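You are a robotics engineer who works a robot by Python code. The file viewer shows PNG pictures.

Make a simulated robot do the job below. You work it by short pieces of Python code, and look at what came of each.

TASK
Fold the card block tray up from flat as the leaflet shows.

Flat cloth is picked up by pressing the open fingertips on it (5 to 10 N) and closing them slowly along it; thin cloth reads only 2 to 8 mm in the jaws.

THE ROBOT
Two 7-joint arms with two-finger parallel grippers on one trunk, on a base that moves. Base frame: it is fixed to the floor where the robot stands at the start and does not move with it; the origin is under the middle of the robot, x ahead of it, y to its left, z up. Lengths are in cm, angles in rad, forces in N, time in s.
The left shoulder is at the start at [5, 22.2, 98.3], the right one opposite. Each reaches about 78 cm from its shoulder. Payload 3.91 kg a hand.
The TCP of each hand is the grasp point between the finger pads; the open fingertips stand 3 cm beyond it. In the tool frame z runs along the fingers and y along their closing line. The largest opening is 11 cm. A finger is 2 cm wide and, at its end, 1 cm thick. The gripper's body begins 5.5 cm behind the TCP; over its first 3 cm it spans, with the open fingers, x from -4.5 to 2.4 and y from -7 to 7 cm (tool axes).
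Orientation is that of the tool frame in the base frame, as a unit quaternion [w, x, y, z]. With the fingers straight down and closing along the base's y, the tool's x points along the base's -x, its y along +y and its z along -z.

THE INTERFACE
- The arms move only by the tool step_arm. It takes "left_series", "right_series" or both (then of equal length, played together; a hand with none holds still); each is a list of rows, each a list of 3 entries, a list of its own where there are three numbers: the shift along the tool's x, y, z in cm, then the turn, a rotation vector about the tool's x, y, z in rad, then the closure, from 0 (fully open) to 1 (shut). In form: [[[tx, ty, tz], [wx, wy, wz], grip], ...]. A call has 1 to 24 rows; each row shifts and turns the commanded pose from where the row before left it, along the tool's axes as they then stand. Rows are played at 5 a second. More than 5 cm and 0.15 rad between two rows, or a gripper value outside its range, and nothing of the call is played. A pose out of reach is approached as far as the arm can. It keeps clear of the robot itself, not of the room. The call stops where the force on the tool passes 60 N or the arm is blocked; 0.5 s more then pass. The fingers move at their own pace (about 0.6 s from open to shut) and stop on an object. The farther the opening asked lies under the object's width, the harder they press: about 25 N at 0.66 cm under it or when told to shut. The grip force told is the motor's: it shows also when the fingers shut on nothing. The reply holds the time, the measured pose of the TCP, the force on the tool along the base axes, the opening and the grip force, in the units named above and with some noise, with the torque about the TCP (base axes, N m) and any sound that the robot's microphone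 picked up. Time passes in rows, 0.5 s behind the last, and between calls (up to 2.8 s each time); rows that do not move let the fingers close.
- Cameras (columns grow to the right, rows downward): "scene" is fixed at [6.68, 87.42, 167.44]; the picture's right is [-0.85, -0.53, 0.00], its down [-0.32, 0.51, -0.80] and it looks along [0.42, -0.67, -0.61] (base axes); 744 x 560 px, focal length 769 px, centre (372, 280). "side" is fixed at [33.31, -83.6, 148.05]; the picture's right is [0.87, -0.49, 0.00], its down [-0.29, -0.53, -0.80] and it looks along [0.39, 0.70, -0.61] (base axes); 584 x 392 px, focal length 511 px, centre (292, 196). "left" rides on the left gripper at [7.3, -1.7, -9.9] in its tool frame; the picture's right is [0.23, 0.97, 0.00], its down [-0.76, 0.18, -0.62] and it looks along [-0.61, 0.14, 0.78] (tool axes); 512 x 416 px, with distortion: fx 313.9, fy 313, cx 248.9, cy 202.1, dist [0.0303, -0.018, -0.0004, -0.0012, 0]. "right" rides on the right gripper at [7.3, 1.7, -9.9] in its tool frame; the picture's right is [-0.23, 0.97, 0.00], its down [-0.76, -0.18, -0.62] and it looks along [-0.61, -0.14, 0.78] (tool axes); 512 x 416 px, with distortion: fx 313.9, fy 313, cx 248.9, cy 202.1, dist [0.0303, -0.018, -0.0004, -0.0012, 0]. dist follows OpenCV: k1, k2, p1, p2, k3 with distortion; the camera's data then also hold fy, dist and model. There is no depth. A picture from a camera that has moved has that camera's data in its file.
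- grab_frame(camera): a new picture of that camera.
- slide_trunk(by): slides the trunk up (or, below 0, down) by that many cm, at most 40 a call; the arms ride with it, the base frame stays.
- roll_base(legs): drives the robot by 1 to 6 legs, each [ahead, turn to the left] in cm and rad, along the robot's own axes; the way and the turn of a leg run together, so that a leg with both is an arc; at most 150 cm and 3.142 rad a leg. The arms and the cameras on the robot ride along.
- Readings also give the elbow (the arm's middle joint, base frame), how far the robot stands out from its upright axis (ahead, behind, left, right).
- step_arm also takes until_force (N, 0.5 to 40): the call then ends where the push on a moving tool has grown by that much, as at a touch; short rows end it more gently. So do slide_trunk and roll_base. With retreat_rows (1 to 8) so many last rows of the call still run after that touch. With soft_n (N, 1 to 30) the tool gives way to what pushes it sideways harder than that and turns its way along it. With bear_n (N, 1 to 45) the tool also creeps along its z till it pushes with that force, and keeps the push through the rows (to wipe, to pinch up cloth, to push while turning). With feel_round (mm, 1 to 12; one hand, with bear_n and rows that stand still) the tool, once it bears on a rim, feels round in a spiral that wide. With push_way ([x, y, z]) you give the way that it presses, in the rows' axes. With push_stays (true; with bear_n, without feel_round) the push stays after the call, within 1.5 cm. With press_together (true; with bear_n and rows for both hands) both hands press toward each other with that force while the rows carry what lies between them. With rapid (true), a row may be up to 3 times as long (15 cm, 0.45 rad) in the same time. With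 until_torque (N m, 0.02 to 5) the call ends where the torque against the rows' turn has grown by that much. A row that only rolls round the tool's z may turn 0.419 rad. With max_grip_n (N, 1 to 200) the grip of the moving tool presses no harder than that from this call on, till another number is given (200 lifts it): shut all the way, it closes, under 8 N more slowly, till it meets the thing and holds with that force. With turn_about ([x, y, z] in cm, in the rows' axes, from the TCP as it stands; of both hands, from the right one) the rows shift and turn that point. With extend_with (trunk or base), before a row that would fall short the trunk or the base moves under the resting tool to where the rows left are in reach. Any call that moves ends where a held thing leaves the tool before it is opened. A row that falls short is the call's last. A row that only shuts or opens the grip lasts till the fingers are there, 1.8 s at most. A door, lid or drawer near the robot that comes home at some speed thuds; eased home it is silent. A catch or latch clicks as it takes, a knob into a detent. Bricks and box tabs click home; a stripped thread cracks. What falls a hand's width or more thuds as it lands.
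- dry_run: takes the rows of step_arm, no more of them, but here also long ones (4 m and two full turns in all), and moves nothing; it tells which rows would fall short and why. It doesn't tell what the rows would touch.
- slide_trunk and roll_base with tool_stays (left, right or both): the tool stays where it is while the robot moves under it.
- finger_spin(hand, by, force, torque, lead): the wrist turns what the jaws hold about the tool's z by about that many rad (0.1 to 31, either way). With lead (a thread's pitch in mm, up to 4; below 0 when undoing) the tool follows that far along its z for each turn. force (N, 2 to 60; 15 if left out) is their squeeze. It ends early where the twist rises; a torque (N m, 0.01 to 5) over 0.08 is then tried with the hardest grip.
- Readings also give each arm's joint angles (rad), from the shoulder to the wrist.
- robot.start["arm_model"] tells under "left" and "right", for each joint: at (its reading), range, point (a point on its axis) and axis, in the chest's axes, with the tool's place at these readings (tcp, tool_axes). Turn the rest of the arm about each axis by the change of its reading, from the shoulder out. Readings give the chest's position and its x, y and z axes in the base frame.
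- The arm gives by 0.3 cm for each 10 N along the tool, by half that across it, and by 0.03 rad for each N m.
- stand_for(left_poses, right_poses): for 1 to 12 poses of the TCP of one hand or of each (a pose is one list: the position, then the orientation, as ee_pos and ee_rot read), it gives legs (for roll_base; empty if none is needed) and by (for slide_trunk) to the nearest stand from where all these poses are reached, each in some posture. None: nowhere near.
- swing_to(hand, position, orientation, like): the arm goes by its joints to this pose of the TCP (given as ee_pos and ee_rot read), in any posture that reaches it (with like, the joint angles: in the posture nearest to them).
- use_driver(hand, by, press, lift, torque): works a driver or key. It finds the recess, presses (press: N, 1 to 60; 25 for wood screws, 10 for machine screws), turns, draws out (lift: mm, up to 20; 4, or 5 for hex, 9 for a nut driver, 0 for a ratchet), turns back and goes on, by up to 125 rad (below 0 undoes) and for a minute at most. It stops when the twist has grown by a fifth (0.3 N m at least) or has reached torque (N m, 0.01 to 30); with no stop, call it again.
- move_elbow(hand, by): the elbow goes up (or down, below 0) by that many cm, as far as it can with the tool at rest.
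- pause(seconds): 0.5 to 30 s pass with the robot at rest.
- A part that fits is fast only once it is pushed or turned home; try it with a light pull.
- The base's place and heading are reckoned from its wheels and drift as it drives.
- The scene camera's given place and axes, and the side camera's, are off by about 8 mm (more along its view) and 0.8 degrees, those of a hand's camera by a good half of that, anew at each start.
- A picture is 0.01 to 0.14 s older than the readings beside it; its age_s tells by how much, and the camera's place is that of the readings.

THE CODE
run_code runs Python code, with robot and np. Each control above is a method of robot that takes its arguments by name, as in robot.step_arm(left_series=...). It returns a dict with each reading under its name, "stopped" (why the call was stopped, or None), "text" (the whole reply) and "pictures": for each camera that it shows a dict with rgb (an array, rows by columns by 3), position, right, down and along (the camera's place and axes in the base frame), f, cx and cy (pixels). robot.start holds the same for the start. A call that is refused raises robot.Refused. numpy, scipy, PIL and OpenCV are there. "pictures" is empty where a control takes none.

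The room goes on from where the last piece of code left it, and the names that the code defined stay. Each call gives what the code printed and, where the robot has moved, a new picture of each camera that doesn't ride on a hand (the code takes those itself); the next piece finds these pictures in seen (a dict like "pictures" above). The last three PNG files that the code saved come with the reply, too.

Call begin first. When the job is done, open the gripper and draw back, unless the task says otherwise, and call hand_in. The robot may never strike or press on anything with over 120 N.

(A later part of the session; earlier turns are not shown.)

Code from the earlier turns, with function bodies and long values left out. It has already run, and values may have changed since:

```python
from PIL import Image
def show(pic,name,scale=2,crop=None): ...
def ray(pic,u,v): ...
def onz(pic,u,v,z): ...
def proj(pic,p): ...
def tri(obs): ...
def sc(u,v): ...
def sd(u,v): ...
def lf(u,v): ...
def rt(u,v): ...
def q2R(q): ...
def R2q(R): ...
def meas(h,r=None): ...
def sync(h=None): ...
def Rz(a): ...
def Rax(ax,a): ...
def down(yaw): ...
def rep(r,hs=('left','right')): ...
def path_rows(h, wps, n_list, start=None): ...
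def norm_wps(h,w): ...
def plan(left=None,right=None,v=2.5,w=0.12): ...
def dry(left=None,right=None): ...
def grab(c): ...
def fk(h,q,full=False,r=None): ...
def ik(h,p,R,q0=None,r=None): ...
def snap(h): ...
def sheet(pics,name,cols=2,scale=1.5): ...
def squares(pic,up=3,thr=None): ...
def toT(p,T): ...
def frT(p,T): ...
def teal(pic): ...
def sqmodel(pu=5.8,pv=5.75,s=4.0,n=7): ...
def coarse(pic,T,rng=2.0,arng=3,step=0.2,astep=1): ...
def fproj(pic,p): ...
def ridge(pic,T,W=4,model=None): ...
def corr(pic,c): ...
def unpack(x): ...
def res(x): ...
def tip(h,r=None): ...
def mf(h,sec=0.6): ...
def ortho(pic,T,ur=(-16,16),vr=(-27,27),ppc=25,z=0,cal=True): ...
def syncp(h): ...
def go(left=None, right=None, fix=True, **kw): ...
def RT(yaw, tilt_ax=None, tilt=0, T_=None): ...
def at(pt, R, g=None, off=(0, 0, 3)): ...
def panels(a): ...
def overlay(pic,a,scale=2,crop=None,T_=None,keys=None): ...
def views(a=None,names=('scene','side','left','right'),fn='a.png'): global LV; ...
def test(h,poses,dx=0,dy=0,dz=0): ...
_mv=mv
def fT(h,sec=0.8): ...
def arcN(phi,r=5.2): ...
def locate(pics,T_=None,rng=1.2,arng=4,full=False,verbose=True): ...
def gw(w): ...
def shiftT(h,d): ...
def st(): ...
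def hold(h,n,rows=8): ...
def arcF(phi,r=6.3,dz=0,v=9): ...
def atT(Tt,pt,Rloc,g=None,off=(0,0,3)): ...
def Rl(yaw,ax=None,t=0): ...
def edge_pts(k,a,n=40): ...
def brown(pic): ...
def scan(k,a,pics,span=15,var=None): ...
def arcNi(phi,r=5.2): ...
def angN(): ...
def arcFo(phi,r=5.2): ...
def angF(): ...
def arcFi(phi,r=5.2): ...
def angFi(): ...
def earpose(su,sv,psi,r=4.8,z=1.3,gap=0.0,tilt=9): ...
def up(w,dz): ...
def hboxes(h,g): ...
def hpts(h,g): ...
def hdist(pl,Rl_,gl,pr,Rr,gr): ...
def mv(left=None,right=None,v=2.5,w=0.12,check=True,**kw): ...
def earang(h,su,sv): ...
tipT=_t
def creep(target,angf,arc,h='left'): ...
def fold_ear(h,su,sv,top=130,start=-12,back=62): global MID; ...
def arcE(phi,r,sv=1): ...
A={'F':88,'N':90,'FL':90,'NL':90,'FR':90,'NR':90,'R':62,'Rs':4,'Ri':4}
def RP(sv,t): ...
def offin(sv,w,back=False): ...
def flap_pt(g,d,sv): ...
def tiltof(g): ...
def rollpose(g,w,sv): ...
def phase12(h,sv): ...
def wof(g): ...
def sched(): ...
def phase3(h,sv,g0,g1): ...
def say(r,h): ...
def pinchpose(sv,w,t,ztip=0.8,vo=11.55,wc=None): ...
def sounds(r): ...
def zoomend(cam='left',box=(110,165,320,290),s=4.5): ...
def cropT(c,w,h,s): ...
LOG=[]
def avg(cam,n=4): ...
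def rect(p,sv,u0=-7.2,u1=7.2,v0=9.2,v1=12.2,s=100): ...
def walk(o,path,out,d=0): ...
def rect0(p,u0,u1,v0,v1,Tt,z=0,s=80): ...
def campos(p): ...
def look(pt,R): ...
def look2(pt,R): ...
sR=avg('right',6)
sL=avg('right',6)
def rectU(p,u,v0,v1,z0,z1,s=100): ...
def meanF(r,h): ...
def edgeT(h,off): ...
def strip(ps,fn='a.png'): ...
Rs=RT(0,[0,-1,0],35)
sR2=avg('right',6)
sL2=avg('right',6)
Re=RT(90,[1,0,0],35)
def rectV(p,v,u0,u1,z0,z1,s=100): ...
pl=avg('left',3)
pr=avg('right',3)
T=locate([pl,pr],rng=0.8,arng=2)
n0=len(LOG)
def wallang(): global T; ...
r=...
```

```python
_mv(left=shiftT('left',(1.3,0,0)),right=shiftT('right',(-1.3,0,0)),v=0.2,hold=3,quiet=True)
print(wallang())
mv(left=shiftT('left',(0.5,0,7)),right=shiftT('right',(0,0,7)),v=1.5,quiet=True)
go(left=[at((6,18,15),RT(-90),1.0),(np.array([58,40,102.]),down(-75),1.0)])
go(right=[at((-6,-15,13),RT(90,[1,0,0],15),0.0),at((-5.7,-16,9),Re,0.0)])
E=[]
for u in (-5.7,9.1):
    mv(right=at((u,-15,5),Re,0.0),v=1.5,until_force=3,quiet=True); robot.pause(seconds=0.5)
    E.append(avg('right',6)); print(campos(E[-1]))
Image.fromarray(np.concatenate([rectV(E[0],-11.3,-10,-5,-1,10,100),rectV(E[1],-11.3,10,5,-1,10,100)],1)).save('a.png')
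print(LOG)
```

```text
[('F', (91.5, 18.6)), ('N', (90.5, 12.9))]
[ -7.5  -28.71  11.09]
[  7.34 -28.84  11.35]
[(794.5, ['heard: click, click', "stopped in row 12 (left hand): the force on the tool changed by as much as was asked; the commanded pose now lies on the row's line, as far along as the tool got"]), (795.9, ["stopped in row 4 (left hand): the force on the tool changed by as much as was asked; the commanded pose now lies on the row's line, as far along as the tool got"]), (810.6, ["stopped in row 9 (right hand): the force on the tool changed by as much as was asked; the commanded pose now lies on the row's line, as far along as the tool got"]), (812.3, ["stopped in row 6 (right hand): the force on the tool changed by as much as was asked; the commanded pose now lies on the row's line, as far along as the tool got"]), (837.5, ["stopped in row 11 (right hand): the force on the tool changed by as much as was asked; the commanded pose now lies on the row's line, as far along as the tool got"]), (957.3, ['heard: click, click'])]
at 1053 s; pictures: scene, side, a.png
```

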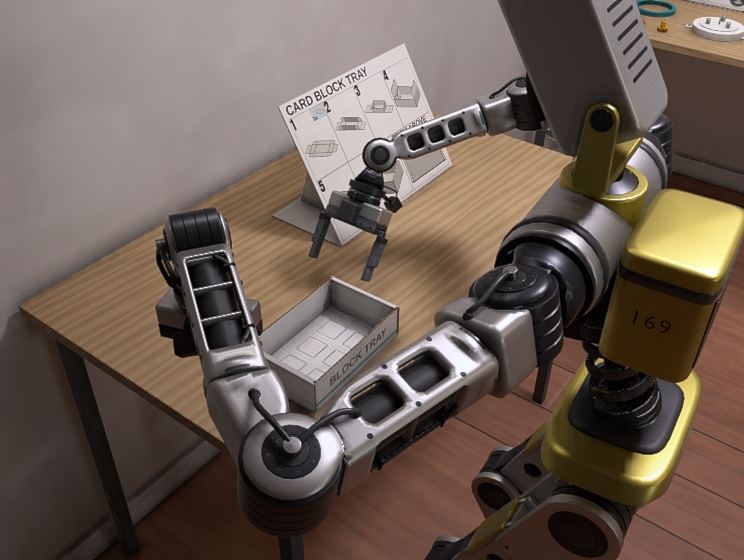

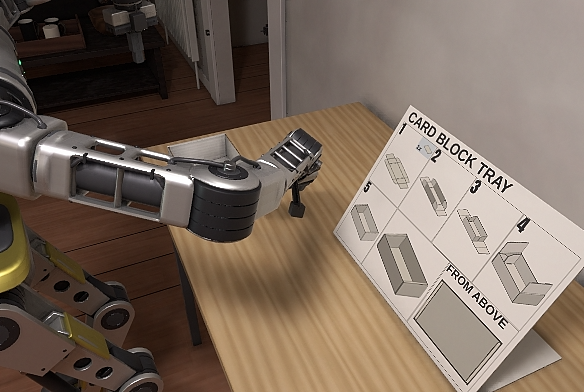

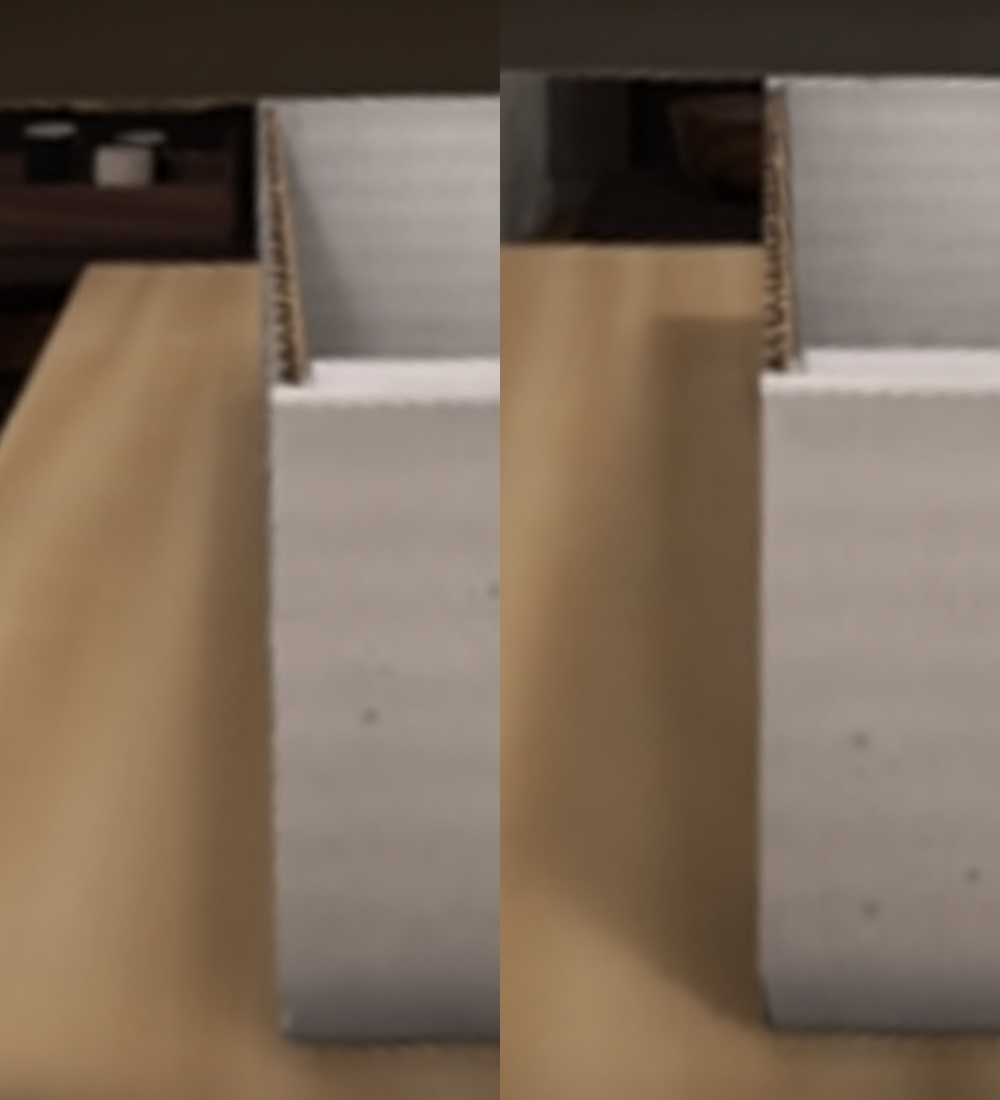

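```python
mv(right=at((5,-16,11),Re,0.0),v=1.5,until_force=3,quiet=True)
go(right=[at((-5,-15,13),RT(45),0.0),at((-10.5,-12.6,10),Rs,0.0)])
mv(right=at((-10.5,-12.6,5),Rs,0.0),v=1.0,until_force=3,quiet=True); robot.pause(seconds=0.5)
sR3=avg('right',6)
mv(right=at((-11,-12.6,6.5),Rs,0.0),v=1.5,until_force=3,quiet=True)
go(right=at((-11.3,9.2,6.5),Rs,0.0))
mv(right=at((-10.5,9.2,5),Rs,0.0),v=1.0,until_force=3,quiet=True); robot.pause(seconds=0.5)
sL3=avg('right',6)
Image.fromarray(np.concatenate([np.concatenate([rectU(a,-7.3,12.5,9,5,9,110),rectU(b,-7.3,-12.5,-9,5,9,110)],1) for a,b in((sL,sR),(sL2,sR2),(sL3,sR3))],0)).save('a.png')
```

```text
at 1069 s; pictures: scene, side, a.png
```

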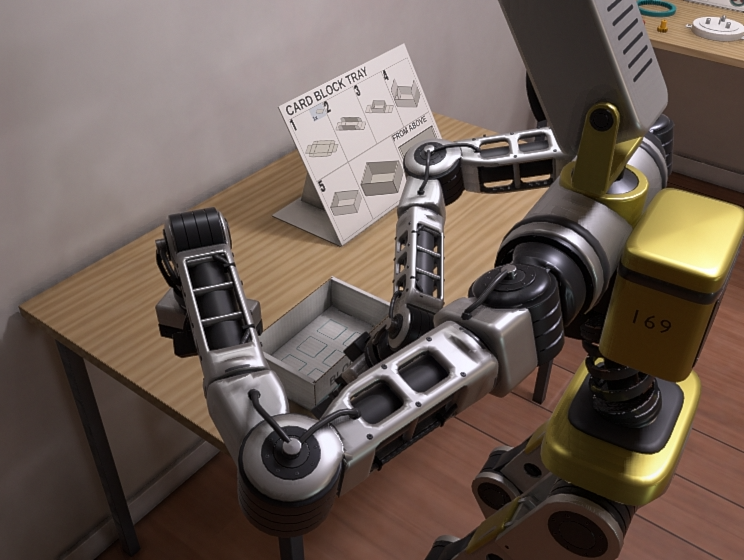

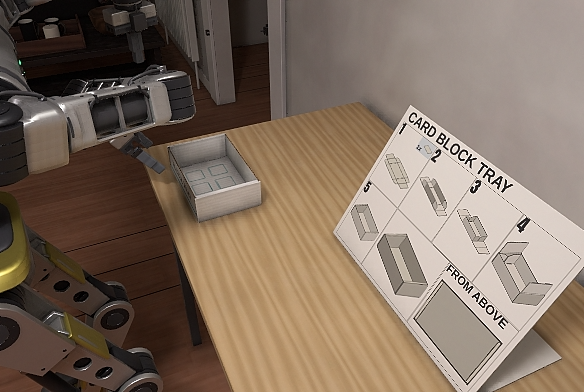

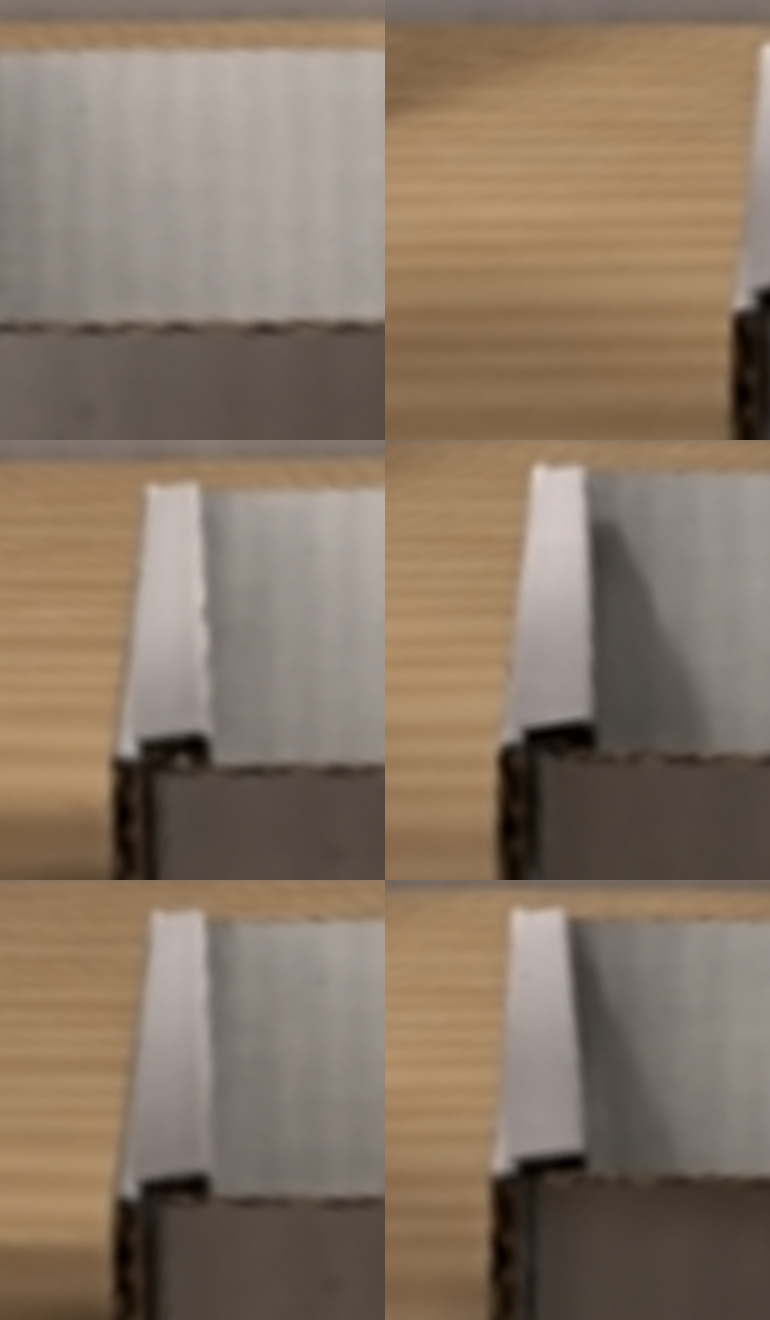

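```python
mv(right=at((-11.3,9.2,7),Rs,0.0),v=1.5,until_force=3,quiet=True)
go(right=[at((-10,-2,11),Rs,0.0),at((-4,-10,13),RT(45),1.0),at((0,-10.7,10),RT(90),1.0)])
go(left=[at((0,18,14),RT(-90),1.0),at((0,10.7,10),RT(-90),1.0)])
robot.pause(seconds=0.5)
T=locate([avg('left',3),avg('right',3)],rng=0.8,arng=2)
go(left=at((0,10.7,7.2),RT(-90),1.0),right=at((0,-10.7,7.2),RT(90),1.0))
n0=len(LOG)
for h in ('left','right'):
    _mv(**{h:shiftT(h,(0,0,-0.45))},v=0.15,quiet=True)
    for i in range(12):
        r=_mv(**{h:shiftT(h,(0,0,-0.1))},v=0.1,hold=3,quiet=True); F=meanF(r,h)
        if F[2]>7.5: break
    print(h,tipT(h),F)
    _mv(**{h:shiftT(h,(0,0,1.2))},v=0.3,quiet=True); sync(h)
print(LOG[n0:])
```

```text
T [63.73 10.12 78.27 -3.35] n [61, 84] rms 0.85
  !! dev left [-0.02 -0.14  0.35] 0.008
left [-0.01 10.58  6.5 ] [-2.73 -0.08 10.05]
  !! dev right [-0.05 -0.11  0.3 ] 0.007
  !! dev right [-0.05 -0.04  0.39] 0.007
right [ -0.02 -10.74   6.44] [-0.7  -0.18  8.74]
[]
at 1097 s; pictures: scene, side
```

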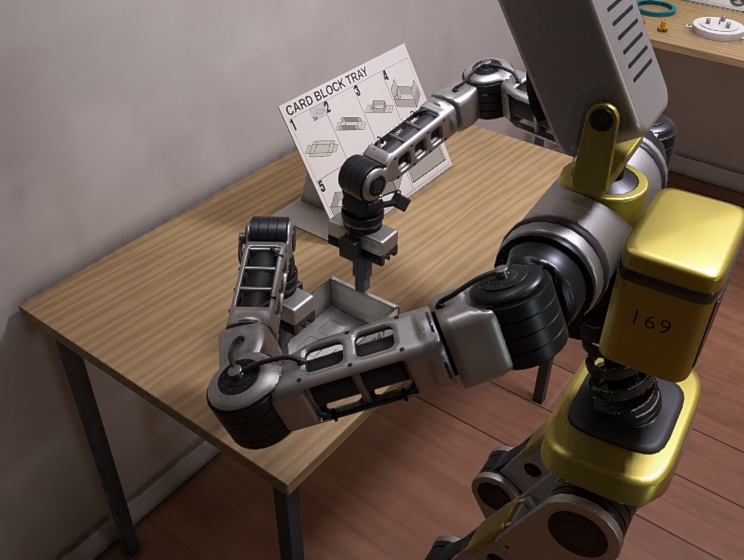

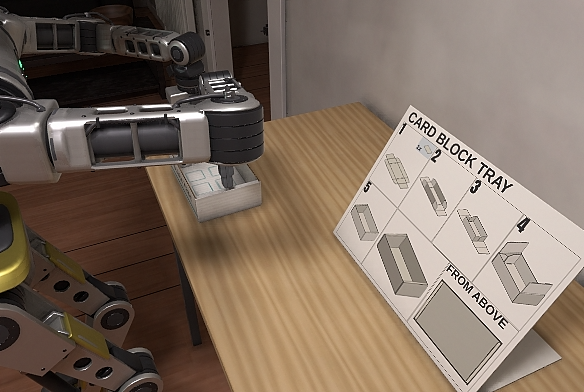

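```python
mv(left=at((0,14,17),RT(-90,[-1,0,0],5),1.0),right=at((0,-14,17),RT(90,[1,0,0],5),1.0),quiet=True)
mv(left=(None,None,0.0),right=(None,None,0.0),hold=4,quiet=True)
robot.pause(seconds=0.5)
fl,fr=avg('left',3),avg('right',3)
T=locate([fl,fr]); A.update(F=90,N=90)
for k in 'FN': scan(k,A,[fl,fr],span=10)
go(left=(np.array([56,44,104.]),down(-70),0.0),right=(np.array([52,-22,102.]),down(60),0.0))
r=robot.pause(seconds=10); print(sounds(r))
LV={c:snap(c) for c in ('scene','side')}
sheet([cropT('scene',96,78,4),cropT('side',64,52,6),np.asarray(Image.fromarray(fl['rgb']).resize((768,624))),np.asarray(Image.fromarray(fr['rgb']).resize((768,624)))],'a.png',2,1)
st()
```

```text
T [63.67 10.22 78.27 -3.19] n [125, 153] rms 0.57
F [('left', 91.0, 12.7), ('right', 92.0, 14.7)]
N [('left', 93.0, 19.6), ('right', 91.5, 22.0)]
[]
  left tip [-9.43 33.4  22.82] F [ 0.2   0.3  -0.07] M [-0.03 -0.01 -0.01] dev [0.11 0.12 0.09] [-0.26  0.02  0.36] w 10.97
  right tip [ -9.81 -32.83  20.86] F [ 0.05 -0.21 -0.22] M [ 0.    0.   -0.04] dev [ 0.07 -0.01  0.13] [-0.03  0.25  0.  ] w 11.0
at 1114 s; pictures: scene, side, a.png
```

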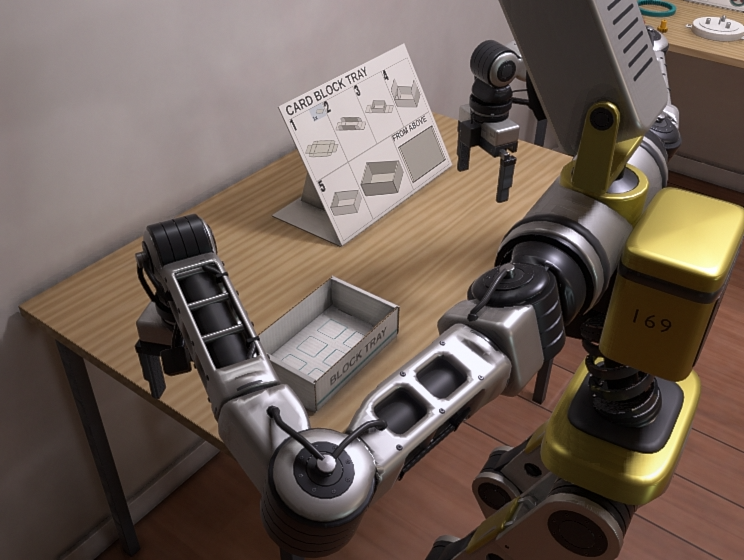

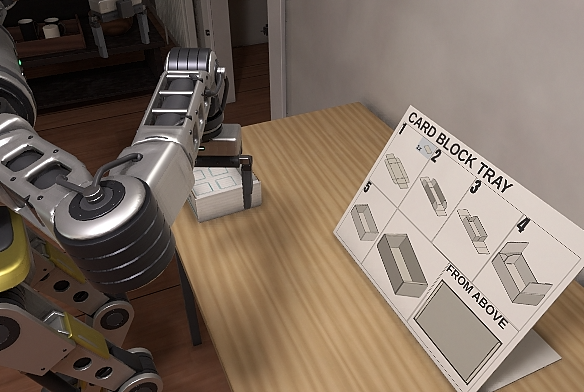

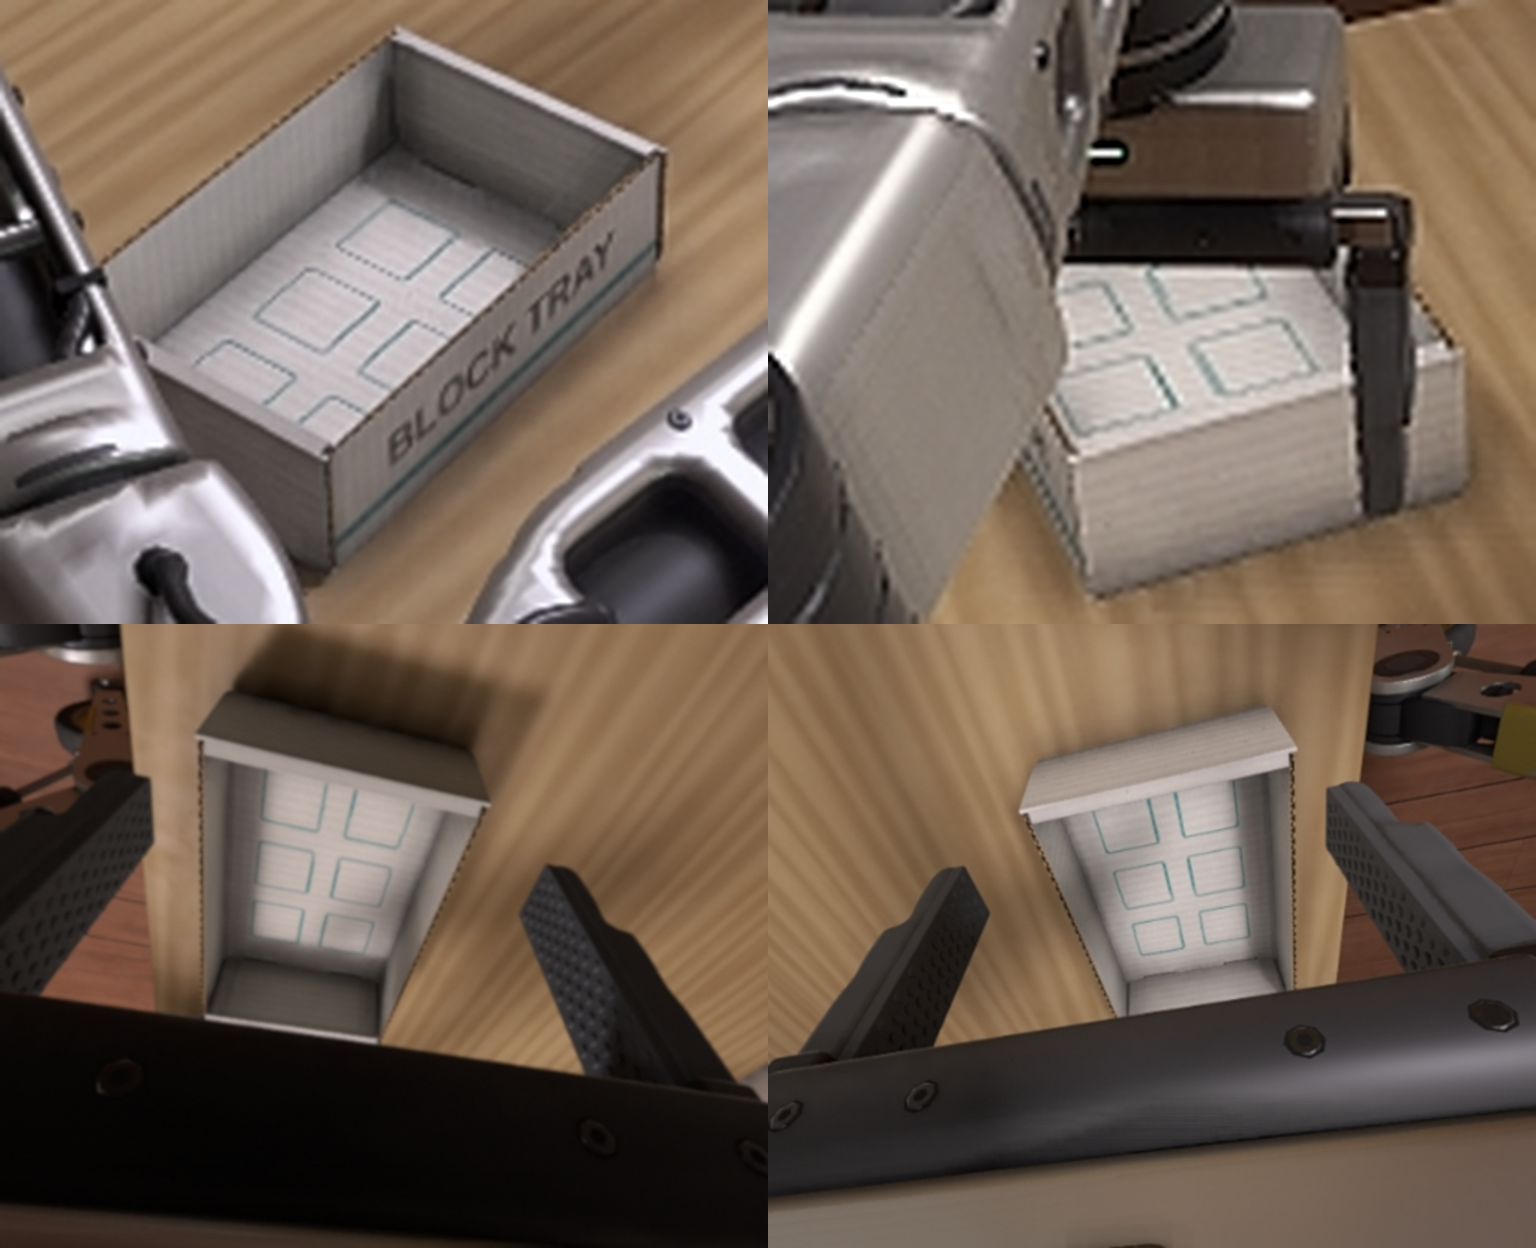

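Request:
hand_in()

```text
Handed in.
```

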